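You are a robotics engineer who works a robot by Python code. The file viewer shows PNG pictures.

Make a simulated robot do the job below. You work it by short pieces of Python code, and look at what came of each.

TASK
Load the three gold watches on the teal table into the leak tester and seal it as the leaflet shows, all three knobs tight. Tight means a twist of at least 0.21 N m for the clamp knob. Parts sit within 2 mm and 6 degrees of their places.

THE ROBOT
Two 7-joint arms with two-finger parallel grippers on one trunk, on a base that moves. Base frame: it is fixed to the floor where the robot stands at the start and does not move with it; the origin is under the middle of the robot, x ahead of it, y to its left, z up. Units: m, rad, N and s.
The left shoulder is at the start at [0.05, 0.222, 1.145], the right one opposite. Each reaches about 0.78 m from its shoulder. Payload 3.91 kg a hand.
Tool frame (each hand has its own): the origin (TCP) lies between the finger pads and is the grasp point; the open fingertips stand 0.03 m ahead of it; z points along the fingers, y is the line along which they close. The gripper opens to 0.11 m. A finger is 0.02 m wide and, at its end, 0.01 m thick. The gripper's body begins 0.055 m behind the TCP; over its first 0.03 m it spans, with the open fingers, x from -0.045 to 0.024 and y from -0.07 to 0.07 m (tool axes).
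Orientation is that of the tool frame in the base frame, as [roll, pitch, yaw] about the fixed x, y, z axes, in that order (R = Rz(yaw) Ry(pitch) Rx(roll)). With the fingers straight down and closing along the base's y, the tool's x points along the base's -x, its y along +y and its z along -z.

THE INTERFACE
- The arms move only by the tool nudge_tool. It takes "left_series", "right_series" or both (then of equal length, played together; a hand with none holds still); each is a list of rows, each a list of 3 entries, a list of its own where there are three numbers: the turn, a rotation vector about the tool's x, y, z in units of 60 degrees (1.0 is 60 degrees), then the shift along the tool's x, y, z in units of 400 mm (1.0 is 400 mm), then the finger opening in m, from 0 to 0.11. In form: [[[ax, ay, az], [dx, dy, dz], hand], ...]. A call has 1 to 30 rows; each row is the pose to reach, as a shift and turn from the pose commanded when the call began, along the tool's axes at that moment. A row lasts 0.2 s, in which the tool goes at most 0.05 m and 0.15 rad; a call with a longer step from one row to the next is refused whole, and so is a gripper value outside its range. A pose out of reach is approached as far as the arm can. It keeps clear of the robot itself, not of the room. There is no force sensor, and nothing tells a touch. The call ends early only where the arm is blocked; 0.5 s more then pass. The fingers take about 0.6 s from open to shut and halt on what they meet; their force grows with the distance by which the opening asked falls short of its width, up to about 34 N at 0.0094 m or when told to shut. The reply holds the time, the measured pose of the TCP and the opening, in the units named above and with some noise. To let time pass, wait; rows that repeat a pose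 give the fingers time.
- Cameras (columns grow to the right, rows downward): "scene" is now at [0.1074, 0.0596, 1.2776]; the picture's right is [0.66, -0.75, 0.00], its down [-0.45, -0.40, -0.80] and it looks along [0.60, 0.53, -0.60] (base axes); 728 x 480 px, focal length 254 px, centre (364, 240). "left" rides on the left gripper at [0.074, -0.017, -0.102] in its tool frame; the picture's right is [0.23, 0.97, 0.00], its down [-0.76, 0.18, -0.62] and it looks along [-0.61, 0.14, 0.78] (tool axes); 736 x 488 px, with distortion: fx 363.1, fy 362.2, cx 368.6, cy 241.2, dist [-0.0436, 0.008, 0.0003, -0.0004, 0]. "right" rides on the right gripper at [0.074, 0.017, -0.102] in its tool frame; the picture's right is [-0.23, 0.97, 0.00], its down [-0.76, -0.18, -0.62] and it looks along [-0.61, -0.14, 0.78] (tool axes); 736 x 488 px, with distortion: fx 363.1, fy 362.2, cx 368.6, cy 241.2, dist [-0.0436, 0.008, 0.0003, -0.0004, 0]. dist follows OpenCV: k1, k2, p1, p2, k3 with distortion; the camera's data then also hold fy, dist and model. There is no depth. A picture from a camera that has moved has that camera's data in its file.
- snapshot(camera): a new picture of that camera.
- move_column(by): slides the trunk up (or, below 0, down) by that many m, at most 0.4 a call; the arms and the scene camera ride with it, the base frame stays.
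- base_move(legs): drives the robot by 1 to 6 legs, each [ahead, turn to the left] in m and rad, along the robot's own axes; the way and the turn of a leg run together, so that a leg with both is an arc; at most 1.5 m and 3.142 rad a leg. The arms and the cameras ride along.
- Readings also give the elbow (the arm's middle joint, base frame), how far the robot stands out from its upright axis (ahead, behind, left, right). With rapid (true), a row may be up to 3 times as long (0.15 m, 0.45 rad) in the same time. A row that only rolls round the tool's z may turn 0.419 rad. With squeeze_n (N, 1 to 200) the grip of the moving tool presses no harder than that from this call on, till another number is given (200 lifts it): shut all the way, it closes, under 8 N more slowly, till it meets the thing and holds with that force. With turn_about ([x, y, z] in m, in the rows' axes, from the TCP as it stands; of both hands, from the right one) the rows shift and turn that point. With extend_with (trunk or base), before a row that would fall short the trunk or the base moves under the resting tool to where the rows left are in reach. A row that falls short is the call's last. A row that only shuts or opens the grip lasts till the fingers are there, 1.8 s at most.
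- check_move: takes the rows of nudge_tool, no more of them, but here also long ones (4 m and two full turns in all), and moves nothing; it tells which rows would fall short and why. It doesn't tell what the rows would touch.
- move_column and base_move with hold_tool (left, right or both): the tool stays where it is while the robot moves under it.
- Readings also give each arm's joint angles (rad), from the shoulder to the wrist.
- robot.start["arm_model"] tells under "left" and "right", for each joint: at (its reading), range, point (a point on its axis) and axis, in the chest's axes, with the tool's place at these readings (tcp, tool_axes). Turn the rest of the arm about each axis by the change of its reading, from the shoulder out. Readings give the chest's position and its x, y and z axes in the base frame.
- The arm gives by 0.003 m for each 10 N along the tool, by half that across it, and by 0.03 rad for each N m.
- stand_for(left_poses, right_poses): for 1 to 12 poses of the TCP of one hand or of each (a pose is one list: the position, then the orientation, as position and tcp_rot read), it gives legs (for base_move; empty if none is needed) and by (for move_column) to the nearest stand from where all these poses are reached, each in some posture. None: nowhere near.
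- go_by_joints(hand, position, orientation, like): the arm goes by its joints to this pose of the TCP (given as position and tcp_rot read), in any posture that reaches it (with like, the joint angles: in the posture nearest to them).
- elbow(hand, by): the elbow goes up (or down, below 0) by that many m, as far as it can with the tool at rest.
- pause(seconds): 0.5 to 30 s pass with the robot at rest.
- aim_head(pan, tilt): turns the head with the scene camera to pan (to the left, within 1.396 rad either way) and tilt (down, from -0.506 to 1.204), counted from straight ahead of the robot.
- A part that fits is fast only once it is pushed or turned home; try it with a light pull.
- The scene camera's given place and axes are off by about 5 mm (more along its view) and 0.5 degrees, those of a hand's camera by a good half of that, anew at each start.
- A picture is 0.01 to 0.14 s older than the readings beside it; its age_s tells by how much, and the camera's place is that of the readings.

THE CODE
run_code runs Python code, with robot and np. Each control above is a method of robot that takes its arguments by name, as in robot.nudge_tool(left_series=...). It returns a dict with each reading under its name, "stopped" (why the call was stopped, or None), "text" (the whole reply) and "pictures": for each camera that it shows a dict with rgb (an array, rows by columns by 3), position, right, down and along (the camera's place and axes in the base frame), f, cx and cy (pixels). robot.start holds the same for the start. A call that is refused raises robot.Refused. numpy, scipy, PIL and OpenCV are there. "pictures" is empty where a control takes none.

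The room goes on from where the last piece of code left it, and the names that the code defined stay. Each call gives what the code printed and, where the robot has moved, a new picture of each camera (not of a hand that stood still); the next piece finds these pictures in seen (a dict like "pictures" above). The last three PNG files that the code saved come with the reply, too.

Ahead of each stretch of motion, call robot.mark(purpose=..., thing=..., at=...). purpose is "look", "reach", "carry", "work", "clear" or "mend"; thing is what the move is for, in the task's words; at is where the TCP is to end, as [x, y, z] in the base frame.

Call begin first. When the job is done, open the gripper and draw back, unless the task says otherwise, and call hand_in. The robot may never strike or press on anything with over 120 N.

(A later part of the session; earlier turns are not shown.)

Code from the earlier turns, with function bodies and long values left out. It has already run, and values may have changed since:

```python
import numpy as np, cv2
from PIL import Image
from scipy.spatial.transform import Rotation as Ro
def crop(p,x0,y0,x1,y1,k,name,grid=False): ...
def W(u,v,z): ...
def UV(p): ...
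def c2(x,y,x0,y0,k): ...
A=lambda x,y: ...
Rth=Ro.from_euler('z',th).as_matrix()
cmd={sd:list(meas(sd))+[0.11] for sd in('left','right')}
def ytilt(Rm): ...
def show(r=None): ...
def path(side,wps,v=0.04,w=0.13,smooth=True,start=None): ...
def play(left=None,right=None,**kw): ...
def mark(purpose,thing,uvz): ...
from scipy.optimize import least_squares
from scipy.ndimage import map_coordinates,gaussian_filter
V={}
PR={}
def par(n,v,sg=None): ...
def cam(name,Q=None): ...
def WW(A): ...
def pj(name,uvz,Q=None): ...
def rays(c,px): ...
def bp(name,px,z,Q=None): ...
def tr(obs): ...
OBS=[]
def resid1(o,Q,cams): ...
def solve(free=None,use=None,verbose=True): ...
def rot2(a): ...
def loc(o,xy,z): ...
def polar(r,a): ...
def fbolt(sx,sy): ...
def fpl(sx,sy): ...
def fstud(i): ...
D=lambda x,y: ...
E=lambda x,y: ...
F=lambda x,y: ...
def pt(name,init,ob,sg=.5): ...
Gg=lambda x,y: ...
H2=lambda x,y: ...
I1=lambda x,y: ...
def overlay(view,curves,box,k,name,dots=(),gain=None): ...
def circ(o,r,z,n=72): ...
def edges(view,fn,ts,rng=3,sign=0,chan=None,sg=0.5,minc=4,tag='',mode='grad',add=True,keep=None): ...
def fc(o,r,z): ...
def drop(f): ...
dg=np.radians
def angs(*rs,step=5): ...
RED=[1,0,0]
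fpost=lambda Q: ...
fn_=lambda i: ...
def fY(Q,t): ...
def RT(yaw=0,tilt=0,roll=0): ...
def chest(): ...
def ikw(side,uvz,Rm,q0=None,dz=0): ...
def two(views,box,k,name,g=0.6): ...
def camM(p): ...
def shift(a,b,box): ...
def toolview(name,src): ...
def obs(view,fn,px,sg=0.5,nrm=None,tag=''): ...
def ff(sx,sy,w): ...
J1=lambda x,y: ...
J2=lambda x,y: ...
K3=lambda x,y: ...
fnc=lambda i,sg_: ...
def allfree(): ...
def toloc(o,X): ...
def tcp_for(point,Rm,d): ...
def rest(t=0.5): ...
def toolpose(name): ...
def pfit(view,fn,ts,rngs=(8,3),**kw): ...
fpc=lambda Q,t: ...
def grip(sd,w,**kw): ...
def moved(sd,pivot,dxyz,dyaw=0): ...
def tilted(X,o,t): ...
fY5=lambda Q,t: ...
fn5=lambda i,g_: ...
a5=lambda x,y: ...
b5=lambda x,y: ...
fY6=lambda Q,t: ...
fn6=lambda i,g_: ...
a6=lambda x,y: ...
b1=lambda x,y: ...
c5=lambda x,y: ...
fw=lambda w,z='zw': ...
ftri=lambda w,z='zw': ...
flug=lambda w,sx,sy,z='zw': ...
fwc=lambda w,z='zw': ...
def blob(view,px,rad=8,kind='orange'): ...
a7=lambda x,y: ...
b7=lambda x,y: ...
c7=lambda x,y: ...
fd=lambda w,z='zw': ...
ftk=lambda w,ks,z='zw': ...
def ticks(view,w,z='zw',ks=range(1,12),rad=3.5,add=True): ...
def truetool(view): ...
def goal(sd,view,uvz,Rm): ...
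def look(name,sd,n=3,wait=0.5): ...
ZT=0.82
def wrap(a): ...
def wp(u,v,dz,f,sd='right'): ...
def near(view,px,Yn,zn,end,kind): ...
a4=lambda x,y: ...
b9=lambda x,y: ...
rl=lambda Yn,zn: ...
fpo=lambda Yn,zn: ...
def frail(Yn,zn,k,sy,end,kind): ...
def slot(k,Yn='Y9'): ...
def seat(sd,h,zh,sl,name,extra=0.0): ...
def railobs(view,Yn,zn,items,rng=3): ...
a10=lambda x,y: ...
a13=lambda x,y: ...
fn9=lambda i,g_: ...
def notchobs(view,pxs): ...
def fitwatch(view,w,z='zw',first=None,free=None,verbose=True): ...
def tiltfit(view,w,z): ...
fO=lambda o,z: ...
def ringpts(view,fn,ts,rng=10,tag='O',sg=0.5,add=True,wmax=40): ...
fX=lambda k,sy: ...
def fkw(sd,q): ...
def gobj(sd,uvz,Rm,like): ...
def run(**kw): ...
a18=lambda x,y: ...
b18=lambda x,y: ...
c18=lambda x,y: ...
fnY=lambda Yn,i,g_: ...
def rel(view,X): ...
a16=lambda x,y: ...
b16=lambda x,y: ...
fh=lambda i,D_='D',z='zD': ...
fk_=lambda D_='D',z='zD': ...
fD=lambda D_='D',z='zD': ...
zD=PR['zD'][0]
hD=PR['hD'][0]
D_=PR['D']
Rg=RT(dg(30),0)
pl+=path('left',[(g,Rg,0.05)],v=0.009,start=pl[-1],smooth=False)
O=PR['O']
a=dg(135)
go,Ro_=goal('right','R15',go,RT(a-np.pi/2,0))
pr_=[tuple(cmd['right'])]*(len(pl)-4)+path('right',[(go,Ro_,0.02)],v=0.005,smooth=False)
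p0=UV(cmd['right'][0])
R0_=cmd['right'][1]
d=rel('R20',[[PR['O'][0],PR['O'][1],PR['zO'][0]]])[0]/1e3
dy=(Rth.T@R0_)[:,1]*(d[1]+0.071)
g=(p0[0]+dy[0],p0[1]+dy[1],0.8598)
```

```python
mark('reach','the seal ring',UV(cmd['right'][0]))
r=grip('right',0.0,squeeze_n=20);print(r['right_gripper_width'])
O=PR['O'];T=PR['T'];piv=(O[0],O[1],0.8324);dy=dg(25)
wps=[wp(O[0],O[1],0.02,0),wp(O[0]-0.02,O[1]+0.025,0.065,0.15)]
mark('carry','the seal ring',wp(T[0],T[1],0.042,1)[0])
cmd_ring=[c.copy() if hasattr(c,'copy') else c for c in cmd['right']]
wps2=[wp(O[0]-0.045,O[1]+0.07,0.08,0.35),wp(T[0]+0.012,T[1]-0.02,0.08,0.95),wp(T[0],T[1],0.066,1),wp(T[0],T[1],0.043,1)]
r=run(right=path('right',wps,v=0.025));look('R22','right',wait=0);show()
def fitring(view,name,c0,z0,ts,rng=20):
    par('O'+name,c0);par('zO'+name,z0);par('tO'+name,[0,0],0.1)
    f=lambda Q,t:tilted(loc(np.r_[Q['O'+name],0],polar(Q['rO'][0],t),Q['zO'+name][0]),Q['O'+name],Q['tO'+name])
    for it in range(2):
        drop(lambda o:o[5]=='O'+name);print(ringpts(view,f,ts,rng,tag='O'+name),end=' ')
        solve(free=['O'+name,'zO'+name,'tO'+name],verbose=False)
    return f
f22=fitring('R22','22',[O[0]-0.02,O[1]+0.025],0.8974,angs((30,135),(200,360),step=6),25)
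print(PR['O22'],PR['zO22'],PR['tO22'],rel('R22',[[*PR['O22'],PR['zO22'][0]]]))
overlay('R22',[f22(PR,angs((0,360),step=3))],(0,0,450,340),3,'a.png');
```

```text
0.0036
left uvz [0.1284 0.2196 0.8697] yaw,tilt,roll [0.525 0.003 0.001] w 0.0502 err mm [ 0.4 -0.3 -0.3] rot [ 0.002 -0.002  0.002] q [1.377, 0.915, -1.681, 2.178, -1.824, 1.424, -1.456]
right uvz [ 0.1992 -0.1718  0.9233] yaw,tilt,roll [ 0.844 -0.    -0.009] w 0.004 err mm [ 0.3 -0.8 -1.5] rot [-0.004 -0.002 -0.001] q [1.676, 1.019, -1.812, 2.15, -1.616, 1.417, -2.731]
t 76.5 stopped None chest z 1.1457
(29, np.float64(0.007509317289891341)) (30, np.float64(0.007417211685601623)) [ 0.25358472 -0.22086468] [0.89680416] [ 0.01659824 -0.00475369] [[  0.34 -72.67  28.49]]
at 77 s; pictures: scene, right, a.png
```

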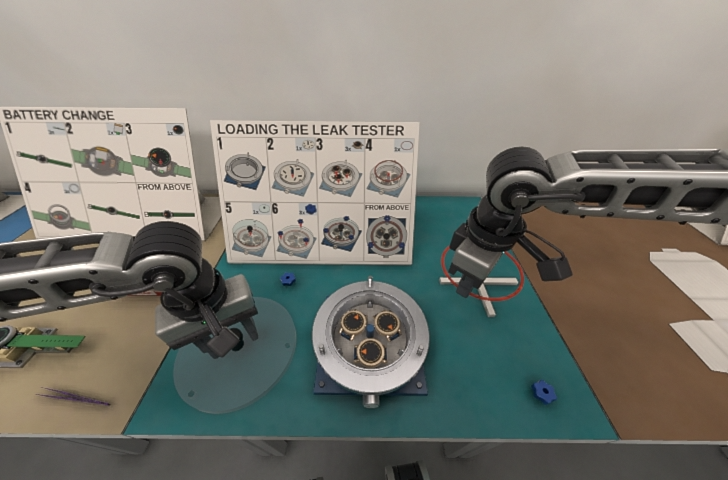

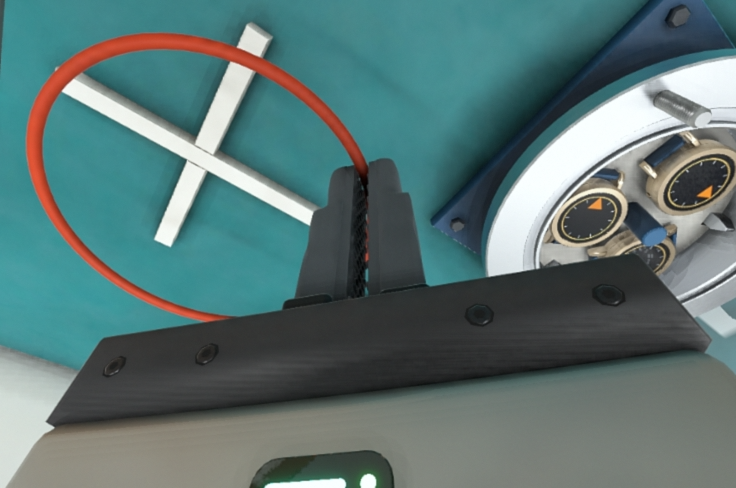

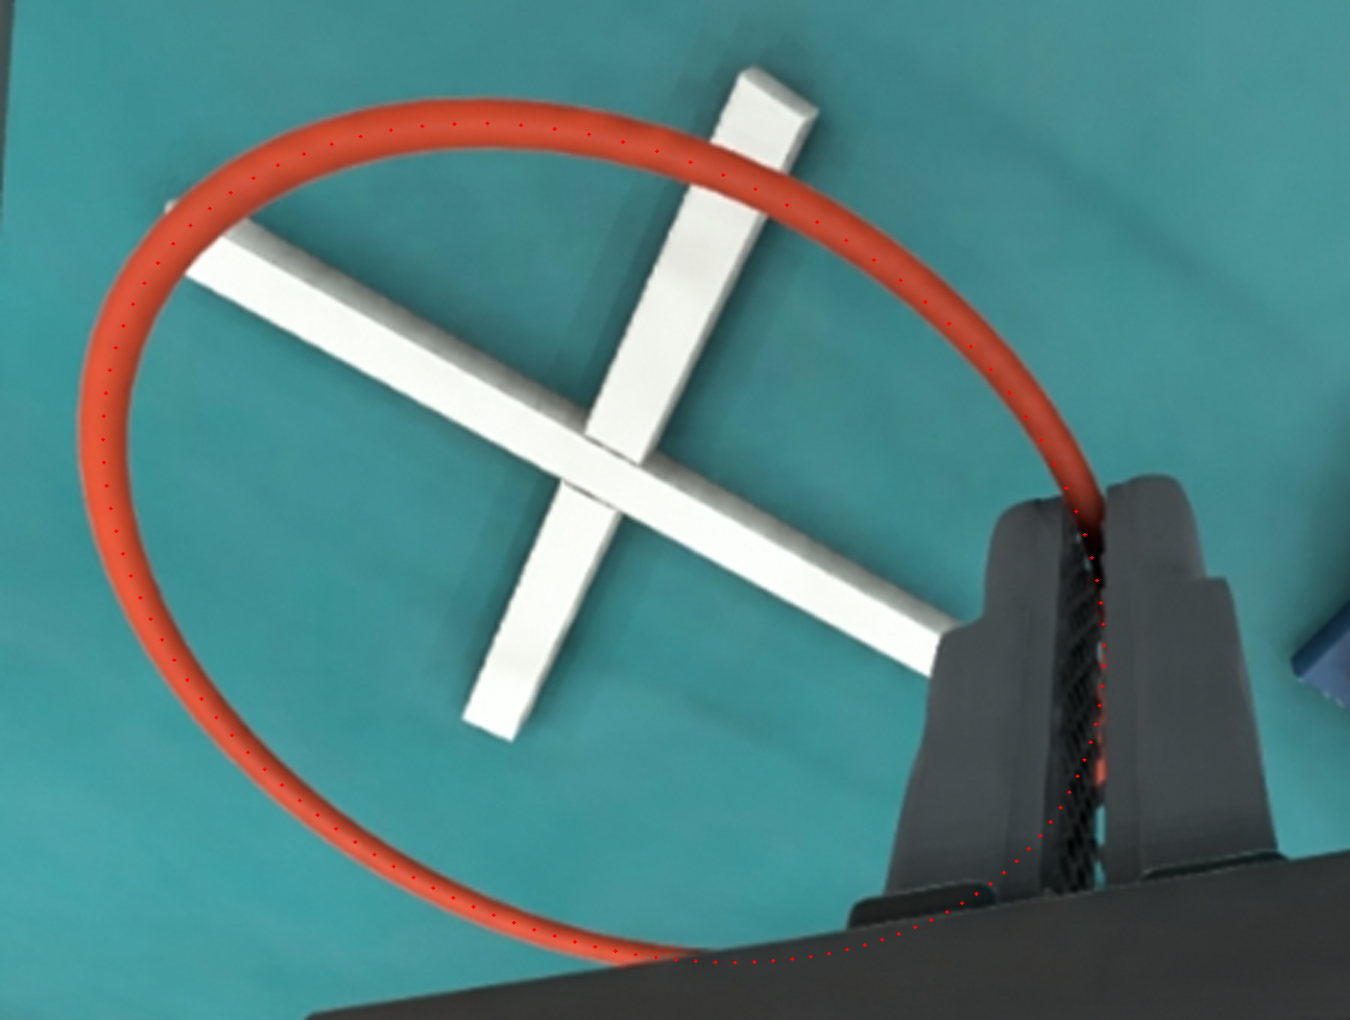

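```python
pp=path('right',wps2,v=0.028)
r=run(right=pp);look('R23','right');show();look('S23','scene',wait=0)
f23=fitring('R23','23',[T[0],T[1]],0.8754,angs((50,150),(220,375),step=6),22)
print(PR['O23'],PR['zO23'],PR['tO23'],rel('R23',[[*PR['O23'],PR['zO23'][0]]]))
overlay('R23',[f23(PR,angs((0,360),step=3)),circ(T,PR['rfl'][0],PR['zfl'][0]),circ(T,.075,PR['zfl'][0]),np.vstack([fstud(i)(PR) for i in range(3)])],(0,0,480,340),3,'a.png');
```

```text
left uvz [0.1283 0.2195 0.8697] yaw,tilt,roll [0.525 0.003 0.001] w 0.0502 err mm [ 0.3 -0.4 -0.3] rot [ 0.002 -0.002  0.002] q [1.384, 0.916, -1.676, 2.182, -1.813, 1.431, -1.456]
right uvz [0.0779 0.0153 0.9022] yaw,tilt,roll [ 1.22   0.006 -0.009] w 0.004 err mm [ 0.9 -0.9 -0.6] rot [ 0.002 -0.005  0.004] q [1.614, 0.297, -1.798, 2.206, -1.674, 1.375, -2.32]
t 79.7 stopped None chest z 1.1429
(28, np.float64(0.007731200612221895)) (30, np.float64(0.007835885465766601)) [ 0.14495389 -0.01082494] [0.874319] [0.02258261 0.00035025] [[  0.26 -71.65  27.97]]
at 80 s; pictures: scene, right, a.png
```

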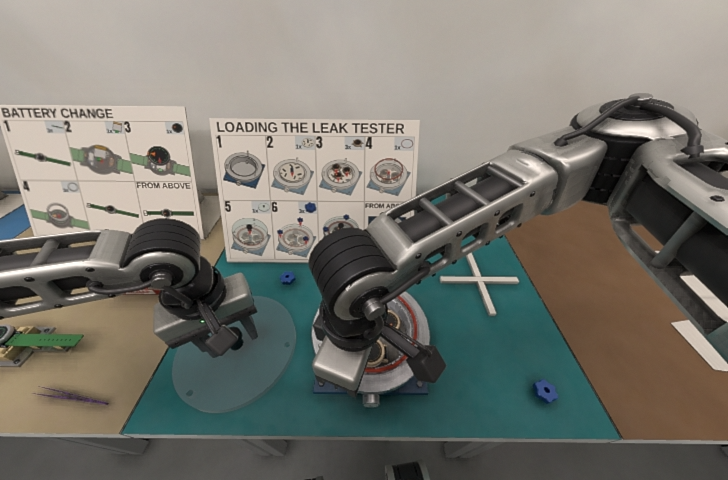

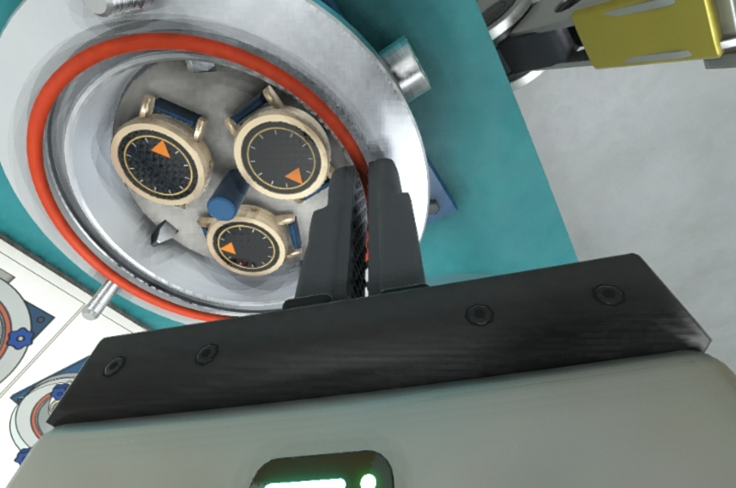

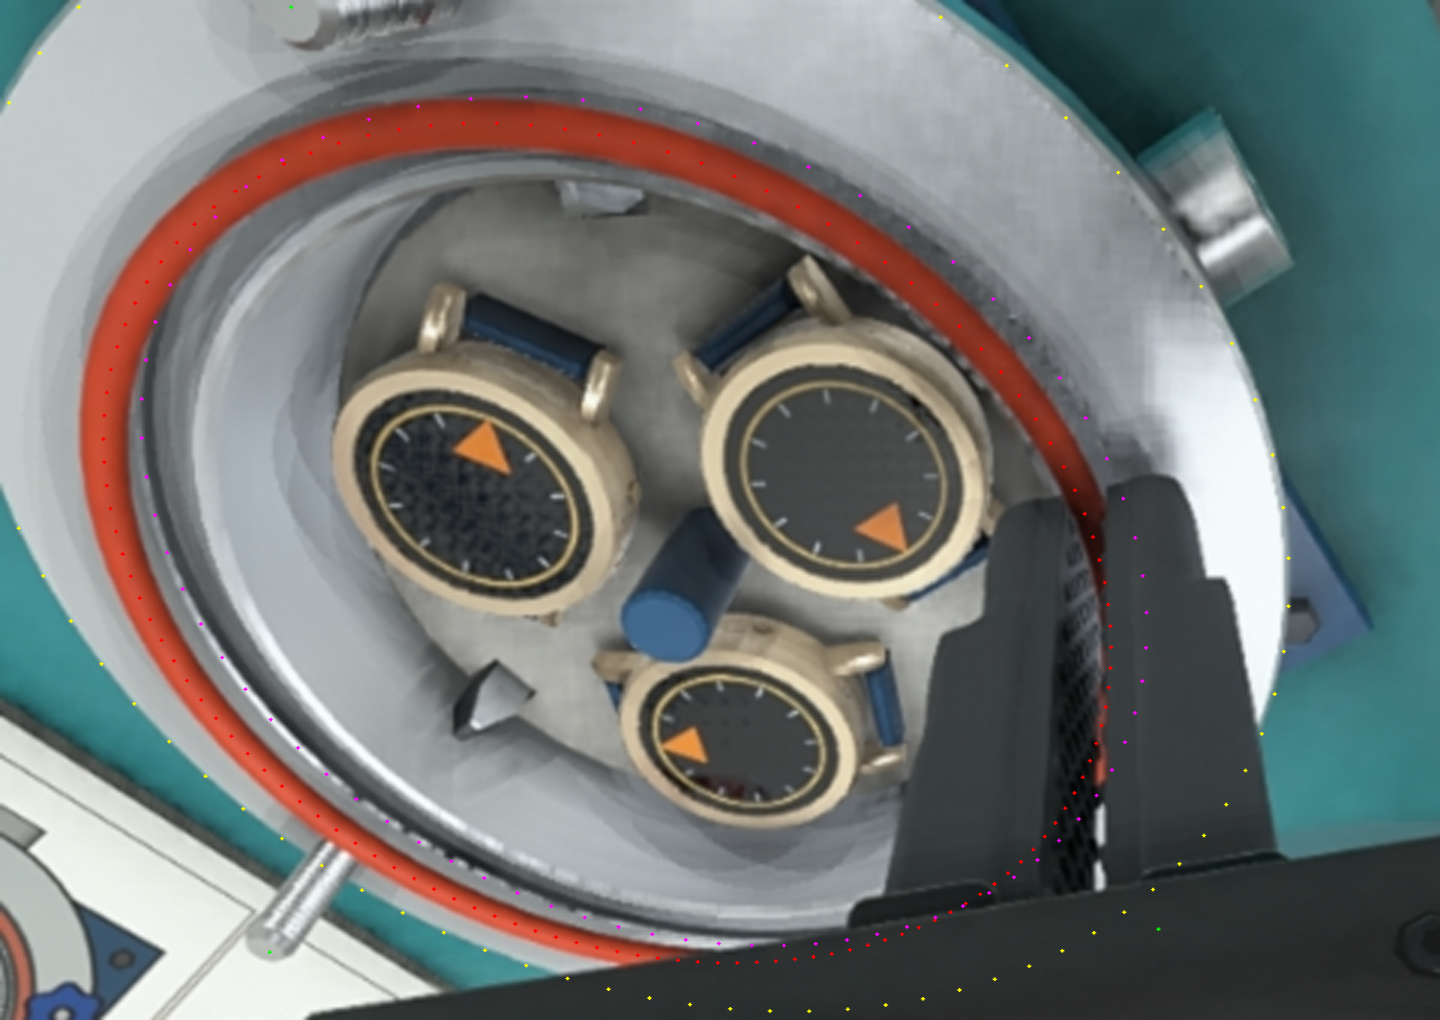

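```python
def ringpts(view,fn,ts,rng=10,tag='O',sg=0.5,add=True):
    ts=np.array(ts,float);q=pj(view,fn(PR,ts));q2=pj(view,fn(PR,ts+1e-4));t=q2-q;t/=np.linalg.norm(t,axis=1)[:,None];n=np.c_[t[:,1],-t[:,0]]
    im=V[view]['rgb'].astype(float);g=im[...,0]-(im[...,1]+im[...,2])/2;ss=np.arange(-rng,rng+.01,.1);out=[];ok=[];wd=[]
    for i in range(len(ts)):
        if not(3<q[i,0]<g.shape[1]-4 and 3<q[i,1]<g.shape[0]-4): continue
        pr=np.mean([map_coordinates(g,(q[i]+j*t[i]+ss[:,None]*n[i]).T[::-1],order=1,mode='nearest') for j in(-1,0,1)],0)
        j=np.argmax(pr)
        if pr[j]<60: continue
        pk=0.85*pr[j];tl=(pk+pr[:j+1].min())/2;tr_=(pk+pr[j:].min())/2
        a=j
        while a>0 and pr[a]>tl:a-=1
        b=j
        while b<len(ss)-1 and pr[b]>tr_:b+=1
        if a==0 or b==len(ss)-1 or pr[:j+1].min()>15 or pr[j:].min()>15: continue
        out.append(q[i]+(ss[a]+ss[b])/2*n[i]);ok.append(i);wd.append(ss[b]-ss[a])
    if add and ok:
        tt=ts[ok];obs(view,lambda Q,tt=tt:fn(Q,tt),out,sg*max(1,np.sqrt(len(ok)/12)),n[ok],tag)
    d=(WW(fn(PR,ts[ok]))-cam(view)['position'])@cam(view)['along'] if ok else 0
    return len(ok),round(float(np.median(np.array(wd)*d/V[view]['f'])),4) if ok else 0
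drop(lambda o:o[5] in('O','O22'));[PR.pop(k) for k in('O22','zO22','tO22')]
for v,rng in[('R7',18),('R8',20),('R15',20),('R20',20),('R21',20),('R1',8),('R2',10),('S3b',5)]: print(v,ringpts(v,fO('O','zO'),angs((15,80),(100,130),(195,260),(285,350),step=7),rng),end=';')
edges('R23',fc('T','rfl','zfl'),angs((-40,-10),(-95,-80),(150,170),(195,220)),4,chan=RED,tag='fl')
obs('R23',fstud(0),c2(268,943,0,0,3),.8,tag='s')
a23=lambda x,y:np.array(c2(x,y,0,0,3))
par('f3',PR['s3'].copy());par('zf3',0.8516)
fitwatch('R23','f3','zf3',first=a23(886,530),verbose=False);fitwatch('R23','f2','zf2',first=a23(485,450),verbose=False);fitwatch('R23','f1','zf1',first=a23(687,745),verbose=False)
f23=fitring('R23','23',[T[0],T[1]],0.8754,angs((55,148),(172,375),step=6),22)
solve(free=allfree(),verbose=['O','zO','rO','O23','zO23','tO23','T','zfl','f1','f2','f3','zf1','zf2','zf3'])
for w,k in(('f1',1),('f2',-1),('f3',3)): print(w,(toloc(slot(k,'Y18'),PR[w])*1e3).round(2),round(np.degrees(wrap(PR[w][2]-slot(k,'Y18')[2])),2),(PR['z'+w]-PR['zY9']-(PR['zw']-ZT)).round(4),tiltfit('R23',w,'z'+w))
print(rel('R23',f23(PR,dg([160,250,340,70]))),f23(PR,dg([160,250,340,70]))[:,2])
overlay('R23',[f23(PR,angs((0,360),step=3))],(0,0,480,340),3,'a.png');
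```

```text
R7 (17, 0.0052);R8 (11, 0.0052);R15 (29, 0.0053);R20 (25, 0.0053);R21 (27, 0.0053);R1 (20, 0.0065);R2 (14, 0.0059);S3b (26, 0.0086);(34, 0.0055) (34, 0.0055) T [ 0.1451 -0.0082 -0.0023] +- [0.0002 0.0002 0.0013]
zfl [0.8654] +- [0.0004]
f2 [ 0.1623 -0.0379 -2.616 ] +- [0.0003 0.0002 0.003 ]
zf2 [0.8521] +- [0.0005]
O [ 0.2736 -0.2431] +- [0.0004 0.0003]
zO [0.8325] +- [0.0006]
rO [0.071] +- [0.0002]
f1 [ 0.1614  0.0207 -0.5337] +- [0.0004 0.0003 0.0045]
zf1 [0.854] +- [0.0006]
O23 [ 0.1439 -0.0097] +- [0.0007 0.0003]
zO23 [0.8761] +- [0.0012]
tO23 [ 0.0119 -0.0042] +- [0.008  0.0059]
f3 [ 0.111  -0.008   1.5618] +- [0.0004 0.0003 0.0063]
zf3 [0.8519] +- [0.0008]
rms px 0.3 worst [('R9', 's', 1.78), ('L18', 'b', 1.78), ('R1', 'k1', 1.55), ('R9', 's', 1.32), ('R1', 'h', 1.27), ('R23', 's', 1.22)]
f1 [[-0.63 -1.06]] 0.07 [0.002] ([0.162, 0.0208, -0.5321, 0.8534, 0.0081, 0.0079], 0.62, 54)
f2 [[-0.44  0.27]] 0.77 [0.0001] ([0.1623, -0.0378, -2.6148, 0.8521, 0.0108, 0.0056], 0.31, 54)
f3 [[-0.27 -0.06]] 0.14 [-0.0001] ([0.1111, -0.0079, 1.5612, 0.8516, 0.0094, 0.0027], 0.21, 54)
[[ 4.2000e-01  6.6000e-01  2.6770e+01]
 [ 7.1290e+01 -7.0490e+01  2.6240e+01]
 [ 1.4000e-01 -1.4138e+02  2.5970e+01]
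 [-7.0740e+01 -7.0220e+01  2.6500e+01]] [0.87518379 0.87606979 0.87697128 0.87608528]
at 80 s; pictures: a.png
```

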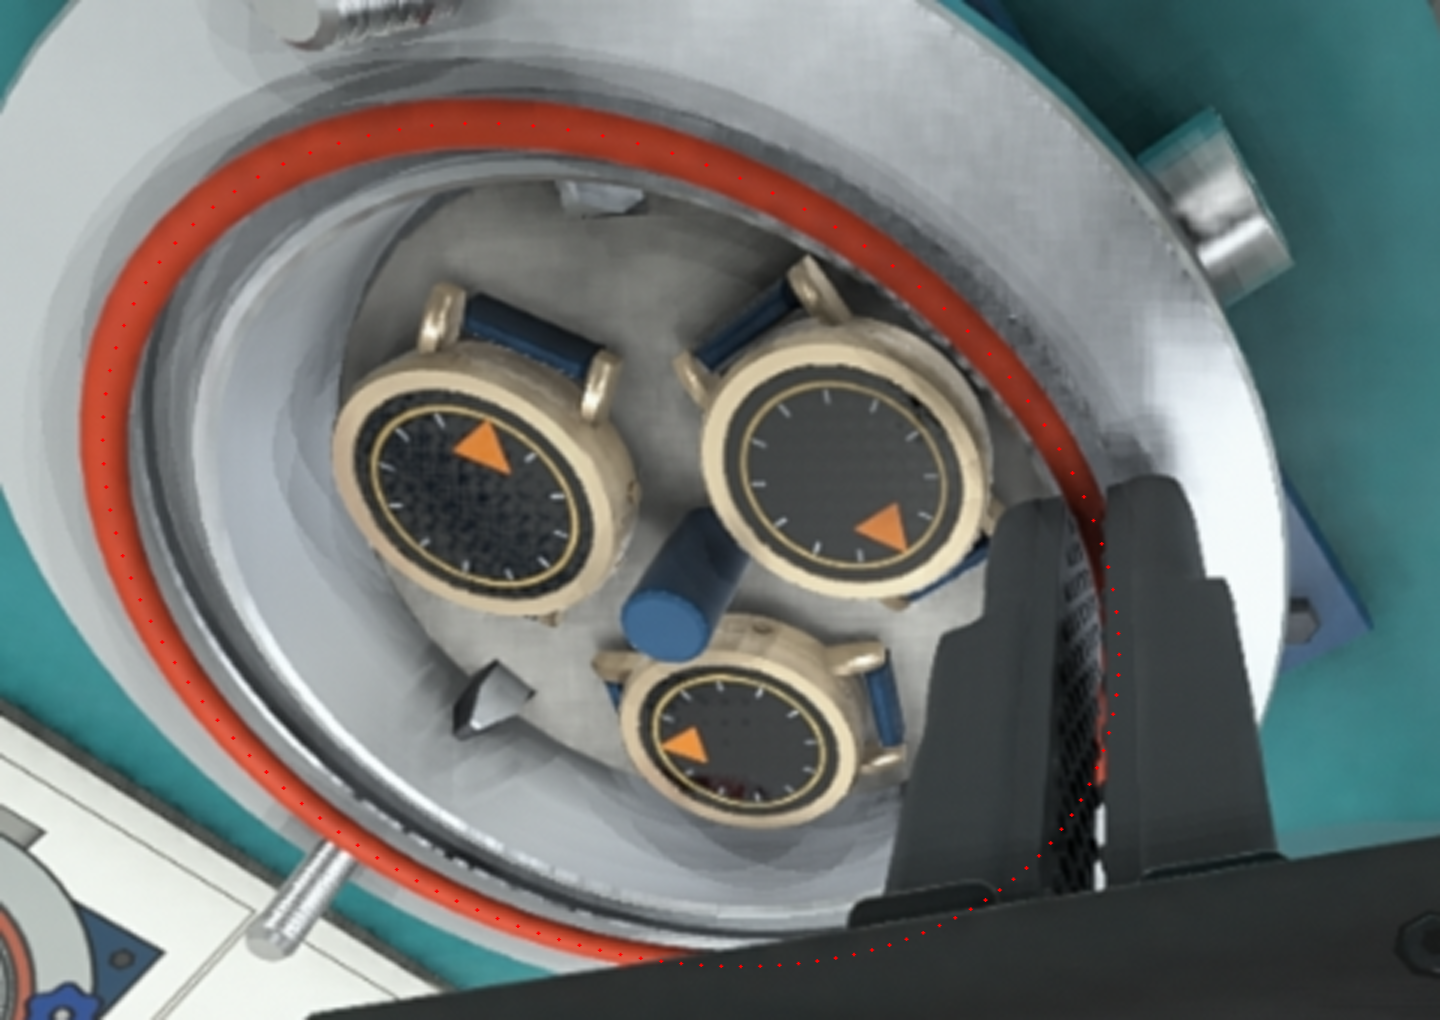

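```python
drop(lambda o:o[5]=='wef1')
solve(free=allfree(),verbose=['f1','zf1','O23','zO23','tO23','T'])
print([(o[0],o[5],len(o[2]),np.round(np.sqrt(np.mean(resid1(o,PR,{o[0]:cam(o[0])})**2)),2)) for o in OBS if o[5].endswith('f1')])
s1=PR['s1']
lg=lambda w,z:np.vstack([loc(w,[sx*.0276,sy*y],z-.0147+.005) for sx in(-1,1) for sy in(-1,1) for y in(.0106,.0138)])
ims=[overlay('R23',[loc(w,polar(.0135,np.arange(12)*np.pi/6),z),lg(w,z)]+rl('Y18','zY9')[2:],(185,195,315,285),9,None) for w,z in[(s1,0.8519),(PR['f1'],PR['zf1'][0])]]
Image.fromarray(np.vstack(ims)).save('a.png')
```

```text
T [ 0.1451 -0.0082 -0.0024] +- [0.0002 0.0002 0.0013]
f1 [ 0.1589  0.0196 -0.5349] +- [0.0005 0.0003 0.0044]
zf1 [0.8566] +- [0.0007]
O23 [ 0.1438 -0.0096] +- [0.0007 0.0003]
zO23 [0.8761] +- [0.0012]
tO23 [ 0.0121 -0.0044] +- [0.008  0.0059]
rms px 0.3 worst [('R9', 's', 1.81), ('L18', 'b', 1.72), ('R1', 'k1', 1.57), ('R9', 's', 1.37), ('R1', 'h', 1.26), ('R23', 's', 1.24)]
[('L18', 'trif1', 1, np.float64(0.6)), ('L18', 'tkf1', 11, np.float64(0.79)), ('L19', 'trif1', 1, np.float64(0.71)), ('L19', 'tkf1', 11, np.float64(0.79)), ('R23', 'trif1', 1, np.float64(0.18)), ('R23', 'tkf1', 11, np.float64(0.84))]
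at 80 s; pictures: a.png
```

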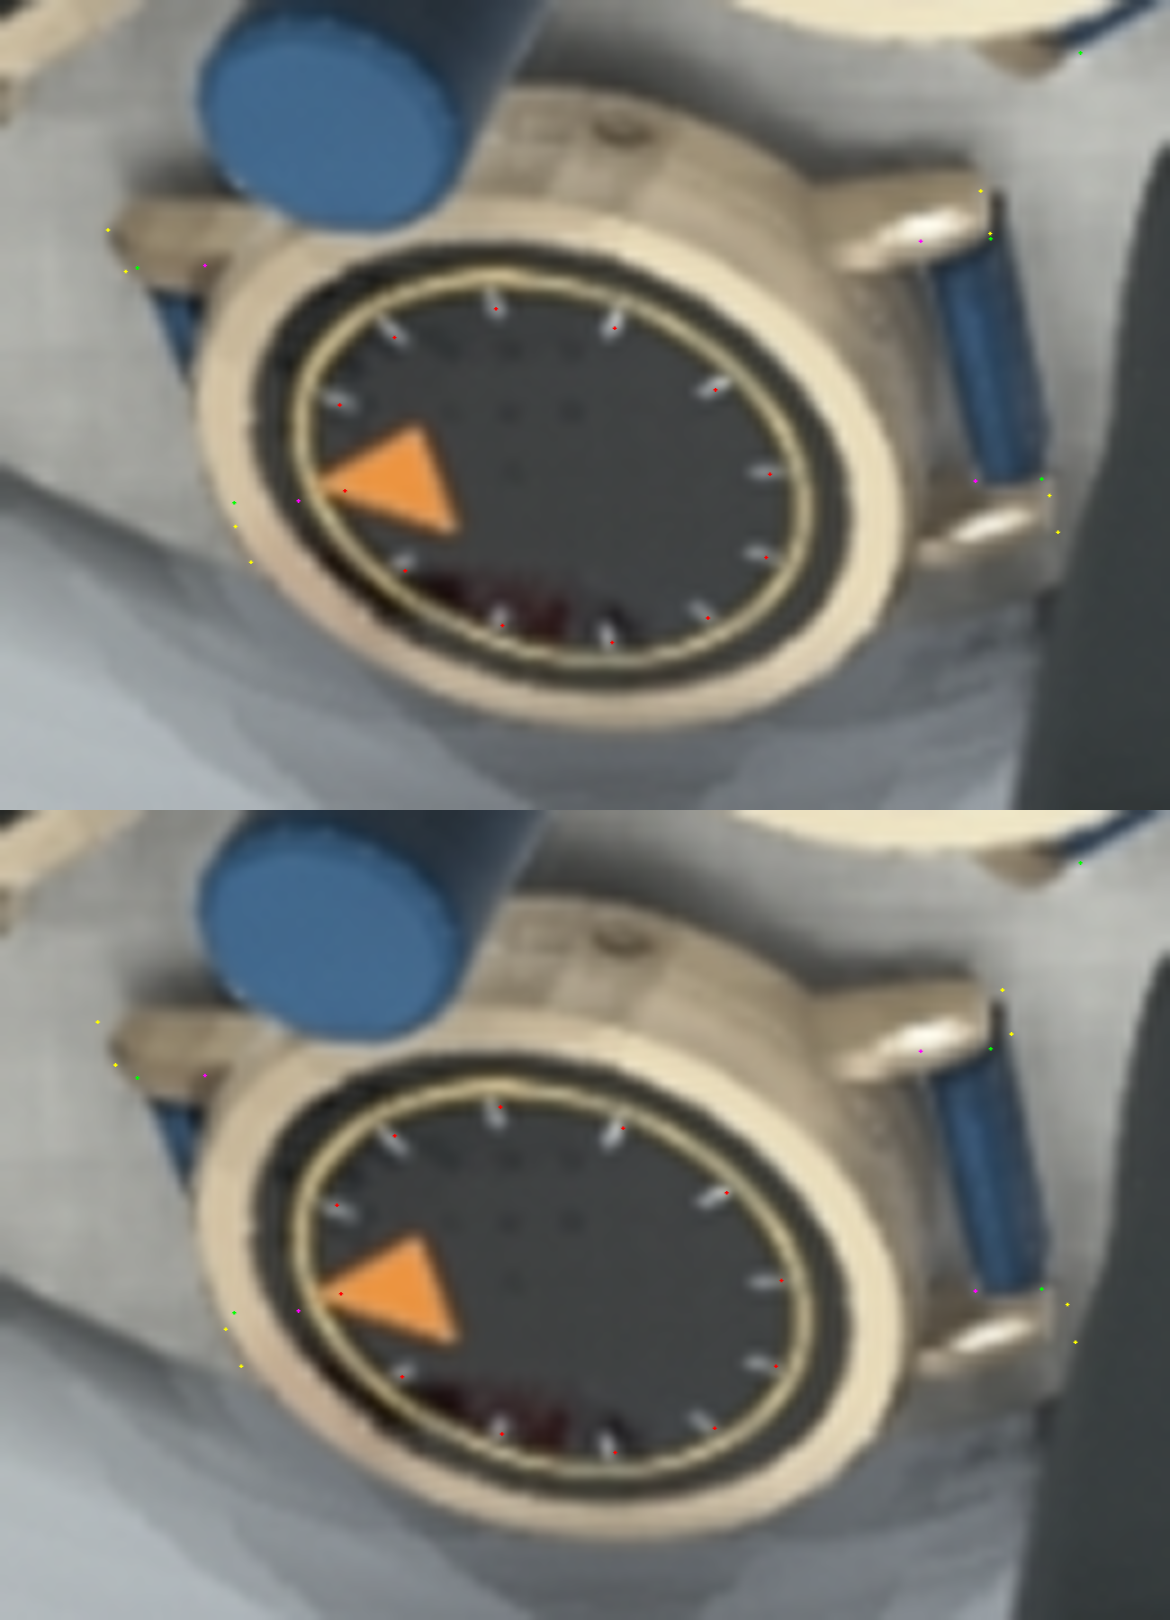

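```python
drop(lambda o:o[5].endswith('f1'));PR.pop('f1');PR.pop('zf1');solve(free=allfree(),verbose=['T','O23','zO23','tO23'])
p,Rv=truetool('R23');M=Rth.T@Rv;T=PR['T']
cin=np.array([0.0,-0.0711,0.027]);print('centre by tool',p+M@cin,'T',T,ytilt(Rv))
# wanted tool: same yaw, far side of the ring 1 mm lower than the grip
yaw=ytilt(Rv)[0];Rw=RT(yaw,0)@Ro.from_rotvec([-0.007,0,0]).as_matrix();Mw=Rth.T@Rw
if (Mw@cin)[2]>(Mw@[0,0,.027])[2]: Rw=RT(yaw,0)@Ro.from_rotvec([0.007,0,0]).as_matrix();Mw=Rth.T@Rw
pw=np.r_[T[:2]-(Mw@cin)[:2],PR['zfl'][0]+0.0298+0.0003]
g,Rg=goal('right','R23',pw,Rw);print(np.array(g)-UV(cmd['right'][0]))
mark('carry','the seal ring',g)
pp=path('right',[((g[0],g[1],g[2]+0.005),Rg,0)],smooth=False);pp+=path('right',[(g,Rg,0)],v=0.003,start=pp[-1],smooth=False)
r=run(right=pp);look('R24','right');show()
edges('R24',fc('T','rfl','zfl'),angs((-40,-10),(150,170),(195,220)),4,chan=RED,tag='fl')
fitwatch('R24','f3','zf3',verbose=False);fitwatch('R24','f2','zf2',verbose=False)
f24=fitring('R24','24',[T[0],T[1]],0.868,angs((65,148),(172,375),step=6),20)
solve(free=allfree(),verbose=['O24','zO24','tO24','T']);p,Rv=truetool('R24');print('centre by tool',p+Rth.T@Rv@cin,p)
crop(V['R24'],0,0,480,340,3,'a.png')
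```

```text
T [ 0.1451 -0.0082 -0.0026] +- [0.0002 0.0002 0.0013]
O23 [ 0.1441 -0.0098] +- [0.0007 0.0003]
zO23 [0.8762] +- [0.0012]
tO23 [ 0.0115 -0.002 ] +- [0.008  0.0059]
rms px 0.29 worst [('L18', 'b', 1.76), ('R9', 's', 1.72), ('R1', 'k1', 1.47), ('R1', 'h', 1.4), ('R9', 's', 1.17), ('L18', 's', 1.0)]
centre by tool [ 0.14484672 -0.00975223  0.87561006] T [ 0.14506191 -0.00816474 -0.00259974] (1.2185858778177878, 0.003118680953061391, -0.0062452779323603465)
[ 0.00058023  0.00154304 -0.00660578]
left uvz [0.1284 0.2196 0.8696] yaw,tilt,roll [ 0.525  0.003 -0.001] w 0.0502 err mm [ 0.4 -0.3 -0.4] rot [ 0.001 -0.003  0.002] q [1.384, 0.916, -1.676, 2.182, -1.813, 1.431, -1.456]
right uvz [0.0779 0.0163 0.8969] yaw,tilt,roll [ 1.219 -0.     0.006] w 0.004 err mm [ 0.3 -1.4  0.7] rot [-0.    -0.003  0.003] q [1.599, 0.293, -1.808, 2.189, -1.679, 1.365, -2.332]
t 81.0 stopped None chest z 1.1429
(34, 0.0052) (34, 0.0051) T [ 0.145  -0.0081 -0.0026] +- [0.0002 0.0002 0.0013]
O24 [ 0.1442 -0.0076] +- [0.0006 0.0003]
zO24 [0.869] +- [0.0012]
tO24 [-0.0061 -0.0054] +- [0.0081 0.0061]
rms px 0.29 worst [('L18', 'b', 1.77), ('R9', 's', 1.75), ('R1', 'k1', 1.45), ('R1', 'h', 1.41), ('R9', 's', 1.13), ('L18', 's', 1.03)]
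centre by tool [ 0.14492304 -0.00759587  0.86861082] [0.07842214 0.01698351 0.89613708]
at 81 s; pictures: scene, right, a.png
```

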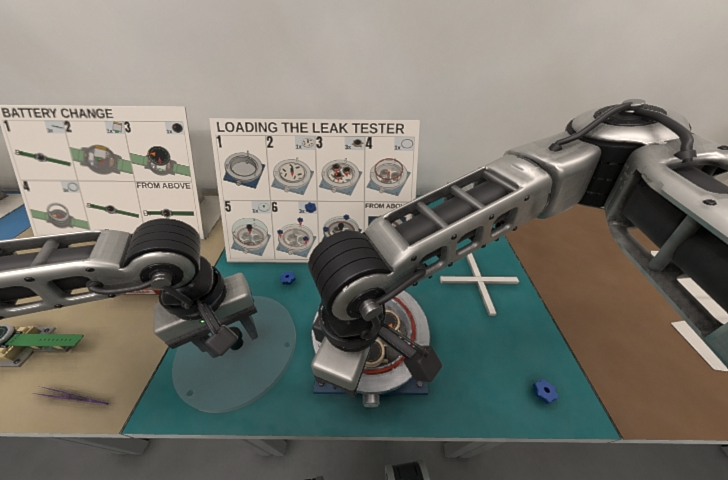

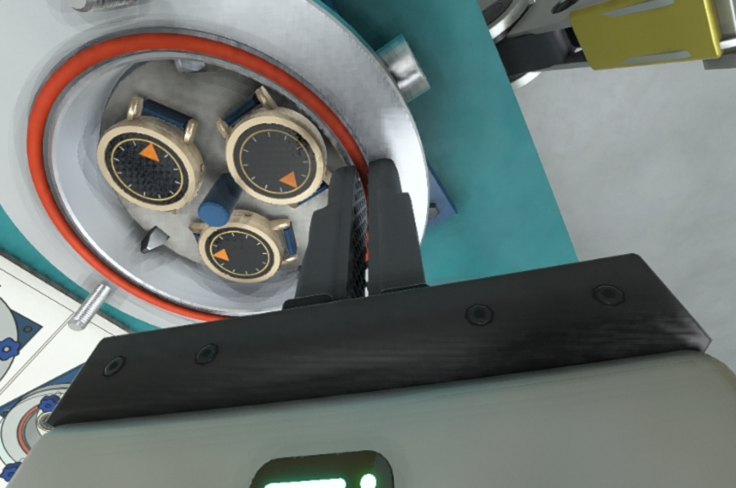

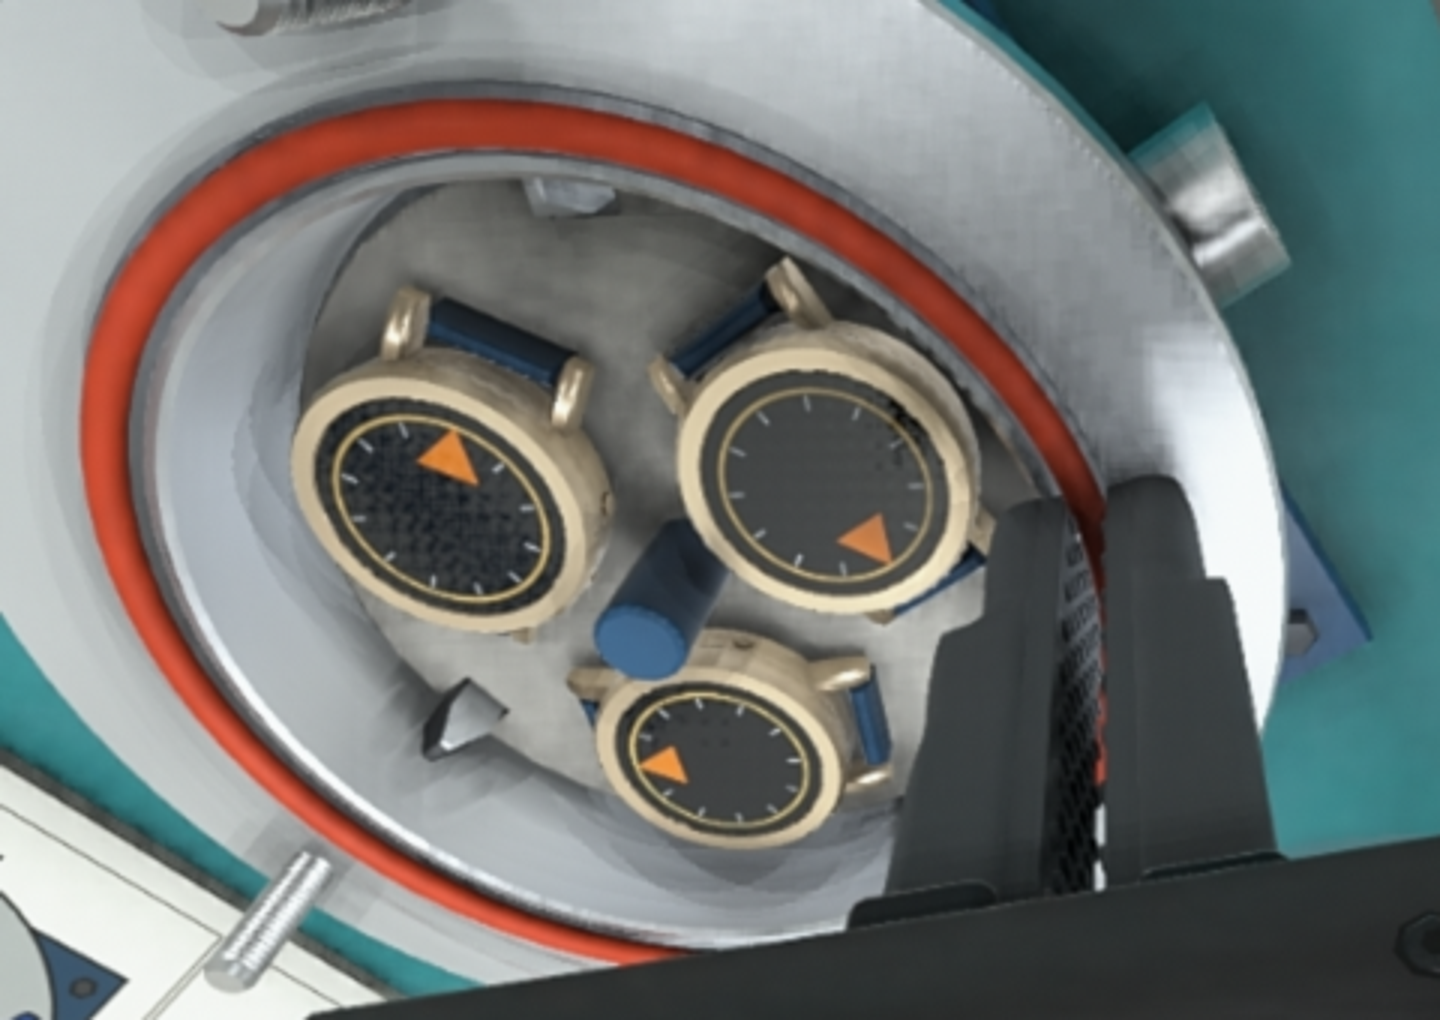

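```python
p0=UV(cmd['right'][0]);R0_=cmd['right'][1]
mark('clear','the seal ring',(p0[0],p0[1],p0[2]+0.05))
up=W(p0[0],p0[1],p0[2]+0.0007)
r=play(right=[(up,R0_,0.0),(up,R0_,0.013)]);look('R25','right');show()
edges('R25',fc('T','rfl','zfl'),angs((-40,-10),(150,170),(195,220)),4,chan=RED,tag='fl')
fitwatch('R25','f3','zf3',verbose=False);fitwatch('R25','f2','zf2',verbose=False)
f25=fitring('R25','25',[T[0],T[1]],0.865,angs((65,148),(172,375),step=6),20)
solve(free=allfree(),verbose=['O25','zO25','tO25','T','zfl'])
crop(V['R25'],0,0,480,340,3,'a.png')
```

```text
left uvz [0.1283 0.2195 0.8697] yaw,tilt,roll [0.525 0.003 0.001] w 0.0502 err mm [ 0.3 -0.4 -0.3] rot [ 0.002 -0.002  0.002] q [1.384, 0.916, -1.676, 2.182, -1.813, 1.433, -1.456]
right uvz [0.0779 0.0163 0.8969] yaw,tilt,roll [ 1.219 -0.     0.006] w 0.0129 err mm [ 0.3 -1.4  0. ] rot [-0.    -0.003  0.003] q [1.599, 0.293, -1.806, 2.189, -1.679, 1.365, -2.332]
t 82.1 stopped None chest z 1.1429
(39, 0.0049) (39, 0.0048) T [ 0.1449 -0.0081 -0.0026] +- [0.0002 0.0002 0.0013]
zfl [0.8654] +- [0.0004]
O25 [ 0.1446 -0.0074] +- [0.0004 0.0002]
zO25 [0.8667] +- [0.0007]
tO25 [-0.0027  0.0009] +- [0.0035 0.0054]
rms px 0.29 worst [('R9', 's', 1.77), ('L18', 'b', 1.77), ('R1', 'k1', 1.45), ('R1', 'h', 1.42), ('R25', 'fl', 1.27), ('R9', 's', 1.1)]
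at 82 s; pictures: scene, right, a.png
```

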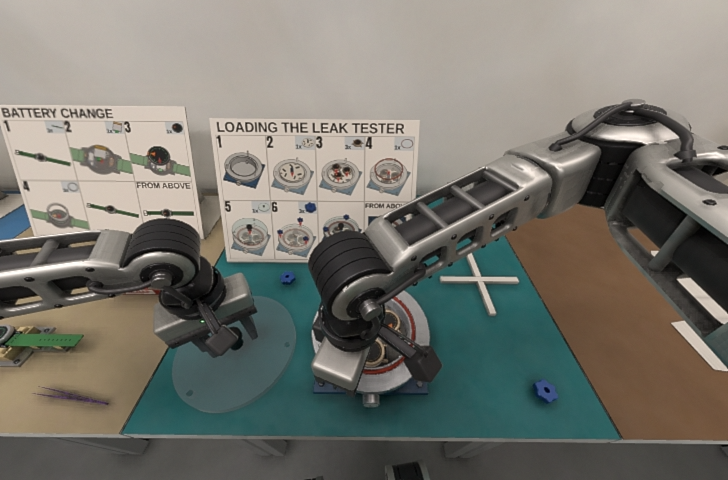

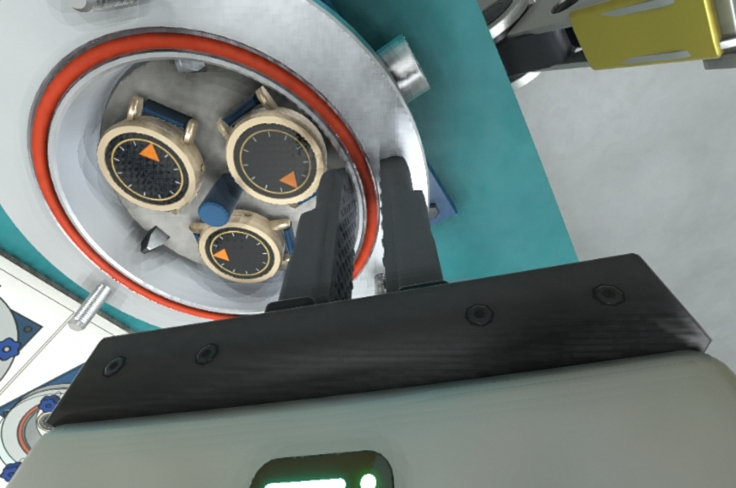

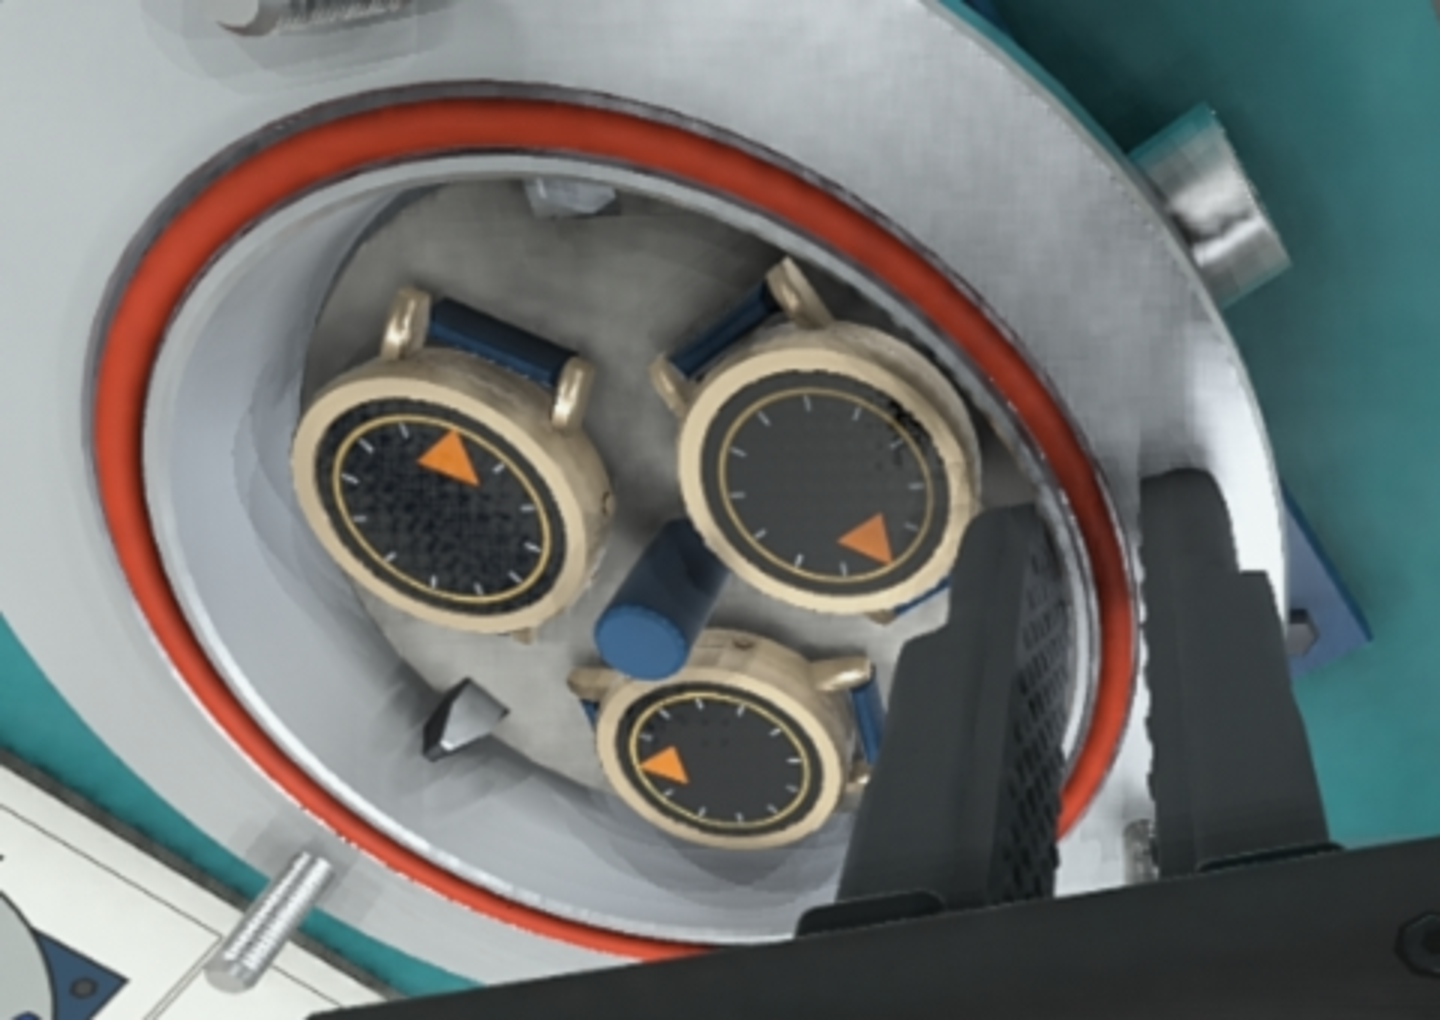

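```python
def rectify(view,c,z,half=0.024,res=0.0002):
    g=np.arange(-half,half+1e-9,res);uu,vv=np.meshgrid(g,g,indexing='ij');X=np.c_[c[0]-uu.ravel(),c[1]-vv.ravel(),np.full(uu.size,z)]
    q=pj(view,X).astype(np.float32).reshape(len(g),len(g),2);return cv2.remap(V[view]['rgb'],q[...,0],q[...,1],cv2.INTER_CUBIC),g
def holefit(view,c,z,r=0.0045,rng=4,sign=-1,chan=(0,0,1),minc=5,ts=None):
    c=np.array(c[:2],float)
    for it in range(3):
        f=lambda Q,t:loc(np.r_[c,0],polar(r,t),z)
        e=edges(view,f,angs((0,360),step=15) if ts is None else ts,rng if it==0 else 2,sign=sign,chan=chan,add=False,minc=minc)
        X=bp(view,e,z)[:,:2];r_=least_squares(lambda x:np.linalg.norm(X-x[:2],axis=1)-x[2],np.r_[c,r],loss='soft_l1',f_scale=1e-4,x_scale=1e-3);c=r_.x[:2];r=r_.x[2]
    return pj(view,[*c,z])[0],c,r,len(e),float(np.std(r_.fun))
def lobes(view,c,z):
    a=np.arange(0,360,3);rr=np.arange(.007,.02,.0001);out=[]
    im=V[view]['rgb'].astype(float);g=gaussian_filter(im[...,2]-0.8*im[...,1],0.6)
    for t in dg(a):
        q=pj(view,np.c_[c[0]+rr*np.cos(t),c[1]+rr*np.sin(t),np.full(len(rr),z)]);pr=map_coordinates(g,q.T[::-1],order=1);ref=np.median(pr[:25])
        k=np.argmax(pr<0.65*ref);out.append(rr[k] if k else np.nan)
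    out=np.array(out);m=np.isfinite(out);t=dg(a)[m];A_=np.c_[np.ones(len(t)),np.cos(6*t),np.sin(6*t),np.cos(t),np.sin(t)];wv=np.ones(len(t))
    for it in range(5):
        x=np.linalg.lstsq(A_*wv[:,None],out[m]*wv,rcond=None)[0];wv=1/np.maximum(1,abs(A_@x-out[m])/.0004)
    return np.arctan2(x[2],x[1])/6,x[0],np.hypot(x[1],x[2])
drop(lambda o:o[5] in('k1','k2') and o[0] in('R1','R12','R7'))
for v,k in[('R7','k1'),('R8','k1'),('R12','k1'),('L15','k2'),('L17','k2')]:
    X=PR[k];px,c,rr,n,sd_=holefit(v,X,PR['k1'][2],rng=7);obs(v,lambda Q,k=k:Q[k][None],px,.4,tag=k);print(v,c.round(4),round(rr,4),n,round(sd_,5),np.round(lobes(v,c,PR['k1'][2]-0.0005),4))
for i in(0,2):
    px,c,rr,n,sd_=holefit('L20',fh(i)(PR)[0],PR['zD'][0],r=.0047,rng=5,sign=0,chan=(1,0,0),minc=2);print(i,px,c,rr,n,sd_);obs('L20',fh(i),px,.5,tag='h')
solve(free=allfree(),verbose=['k1','k2','D','zD','rh'])
print(rel('L20',fk_()(PR)),ytilt(truetool('L20')[1]))
D_=PR['D'];zD=PR['zD'][0];hD=PR['hD'][0]
overlay('L20',[circ(D_,.097,zD),circ(D_,.0155,zD+hD-.001,24),circ(D_,.01,zD,24)]+[circ(fh(i)(PR)[0],.0047,zD,12) for i in range(3)],(110,0,630,300),3,'a.png');
Image.fromarray(np.hstack([cv2.resize(rectify(v,PR[k],PR[k][2])[0],None,fx=2,fy=2) for v,k in[('R7','k1'),('R8','k1'),('L17','k2')]])).save('b.png')
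```

```text
R7 [ 0.0593 -0.272 ] 0.0043 24 3e-05 [-0.1689  0.0144  0.0014]
R8 [ 0.0591 -0.2719] 0.0043 24 3e-05 [-0.1687  0.0144  0.0014]
R12 [ 0.0595 -0.2717] 0.0043 24 2e-05 [-0.1281  0.0133  0.0012]
L15 [0.2697 0.164 ] 0.0043 24 3e-05 [0.4894 0.0146 0.0014]
L17 [0.2699 0.1643] 0.0043 24 2e-05 [0.4968 0.0145 0.0014]
0 [176.72093548  17.50432646] [0.12862838 0.13503545] 0.0048175184104842965 18 0.00012347584715058528
2 [588.88006285 119.77230329] [0.05461599 0.26344968] 0.0047658783824040905 24 0.00019872552836783594
k1 [ 0.0593 -0.2717  0.8385] +- [0.0003 0.0004 0.0006]
k2 [0.2699 0.1639 0.8378] +- [0.0006 0.0006 0.001 ]
D [ 0.1281  0.2201 -1.5721] +- [0.0003 0.0003 0.0017]
zD [0.8321] +- [0.0006]
rh [0.086] +- [0.0002]
rms px 0.28 worst [('L18', 'b', 1.8), ('R9', 's', 1.76), ('R25', 'fl', 1.27), ('R1', 'h', 1.21), ('R9', 's', 1.08), ('L18', 's', 1.08)]
[[-1.09 -0.76  4.45]] (0.5231918541142137, 0.0027416475515060863, 3.982832117076013e-05)
at 82 s; pictures: a.png, b.png
```

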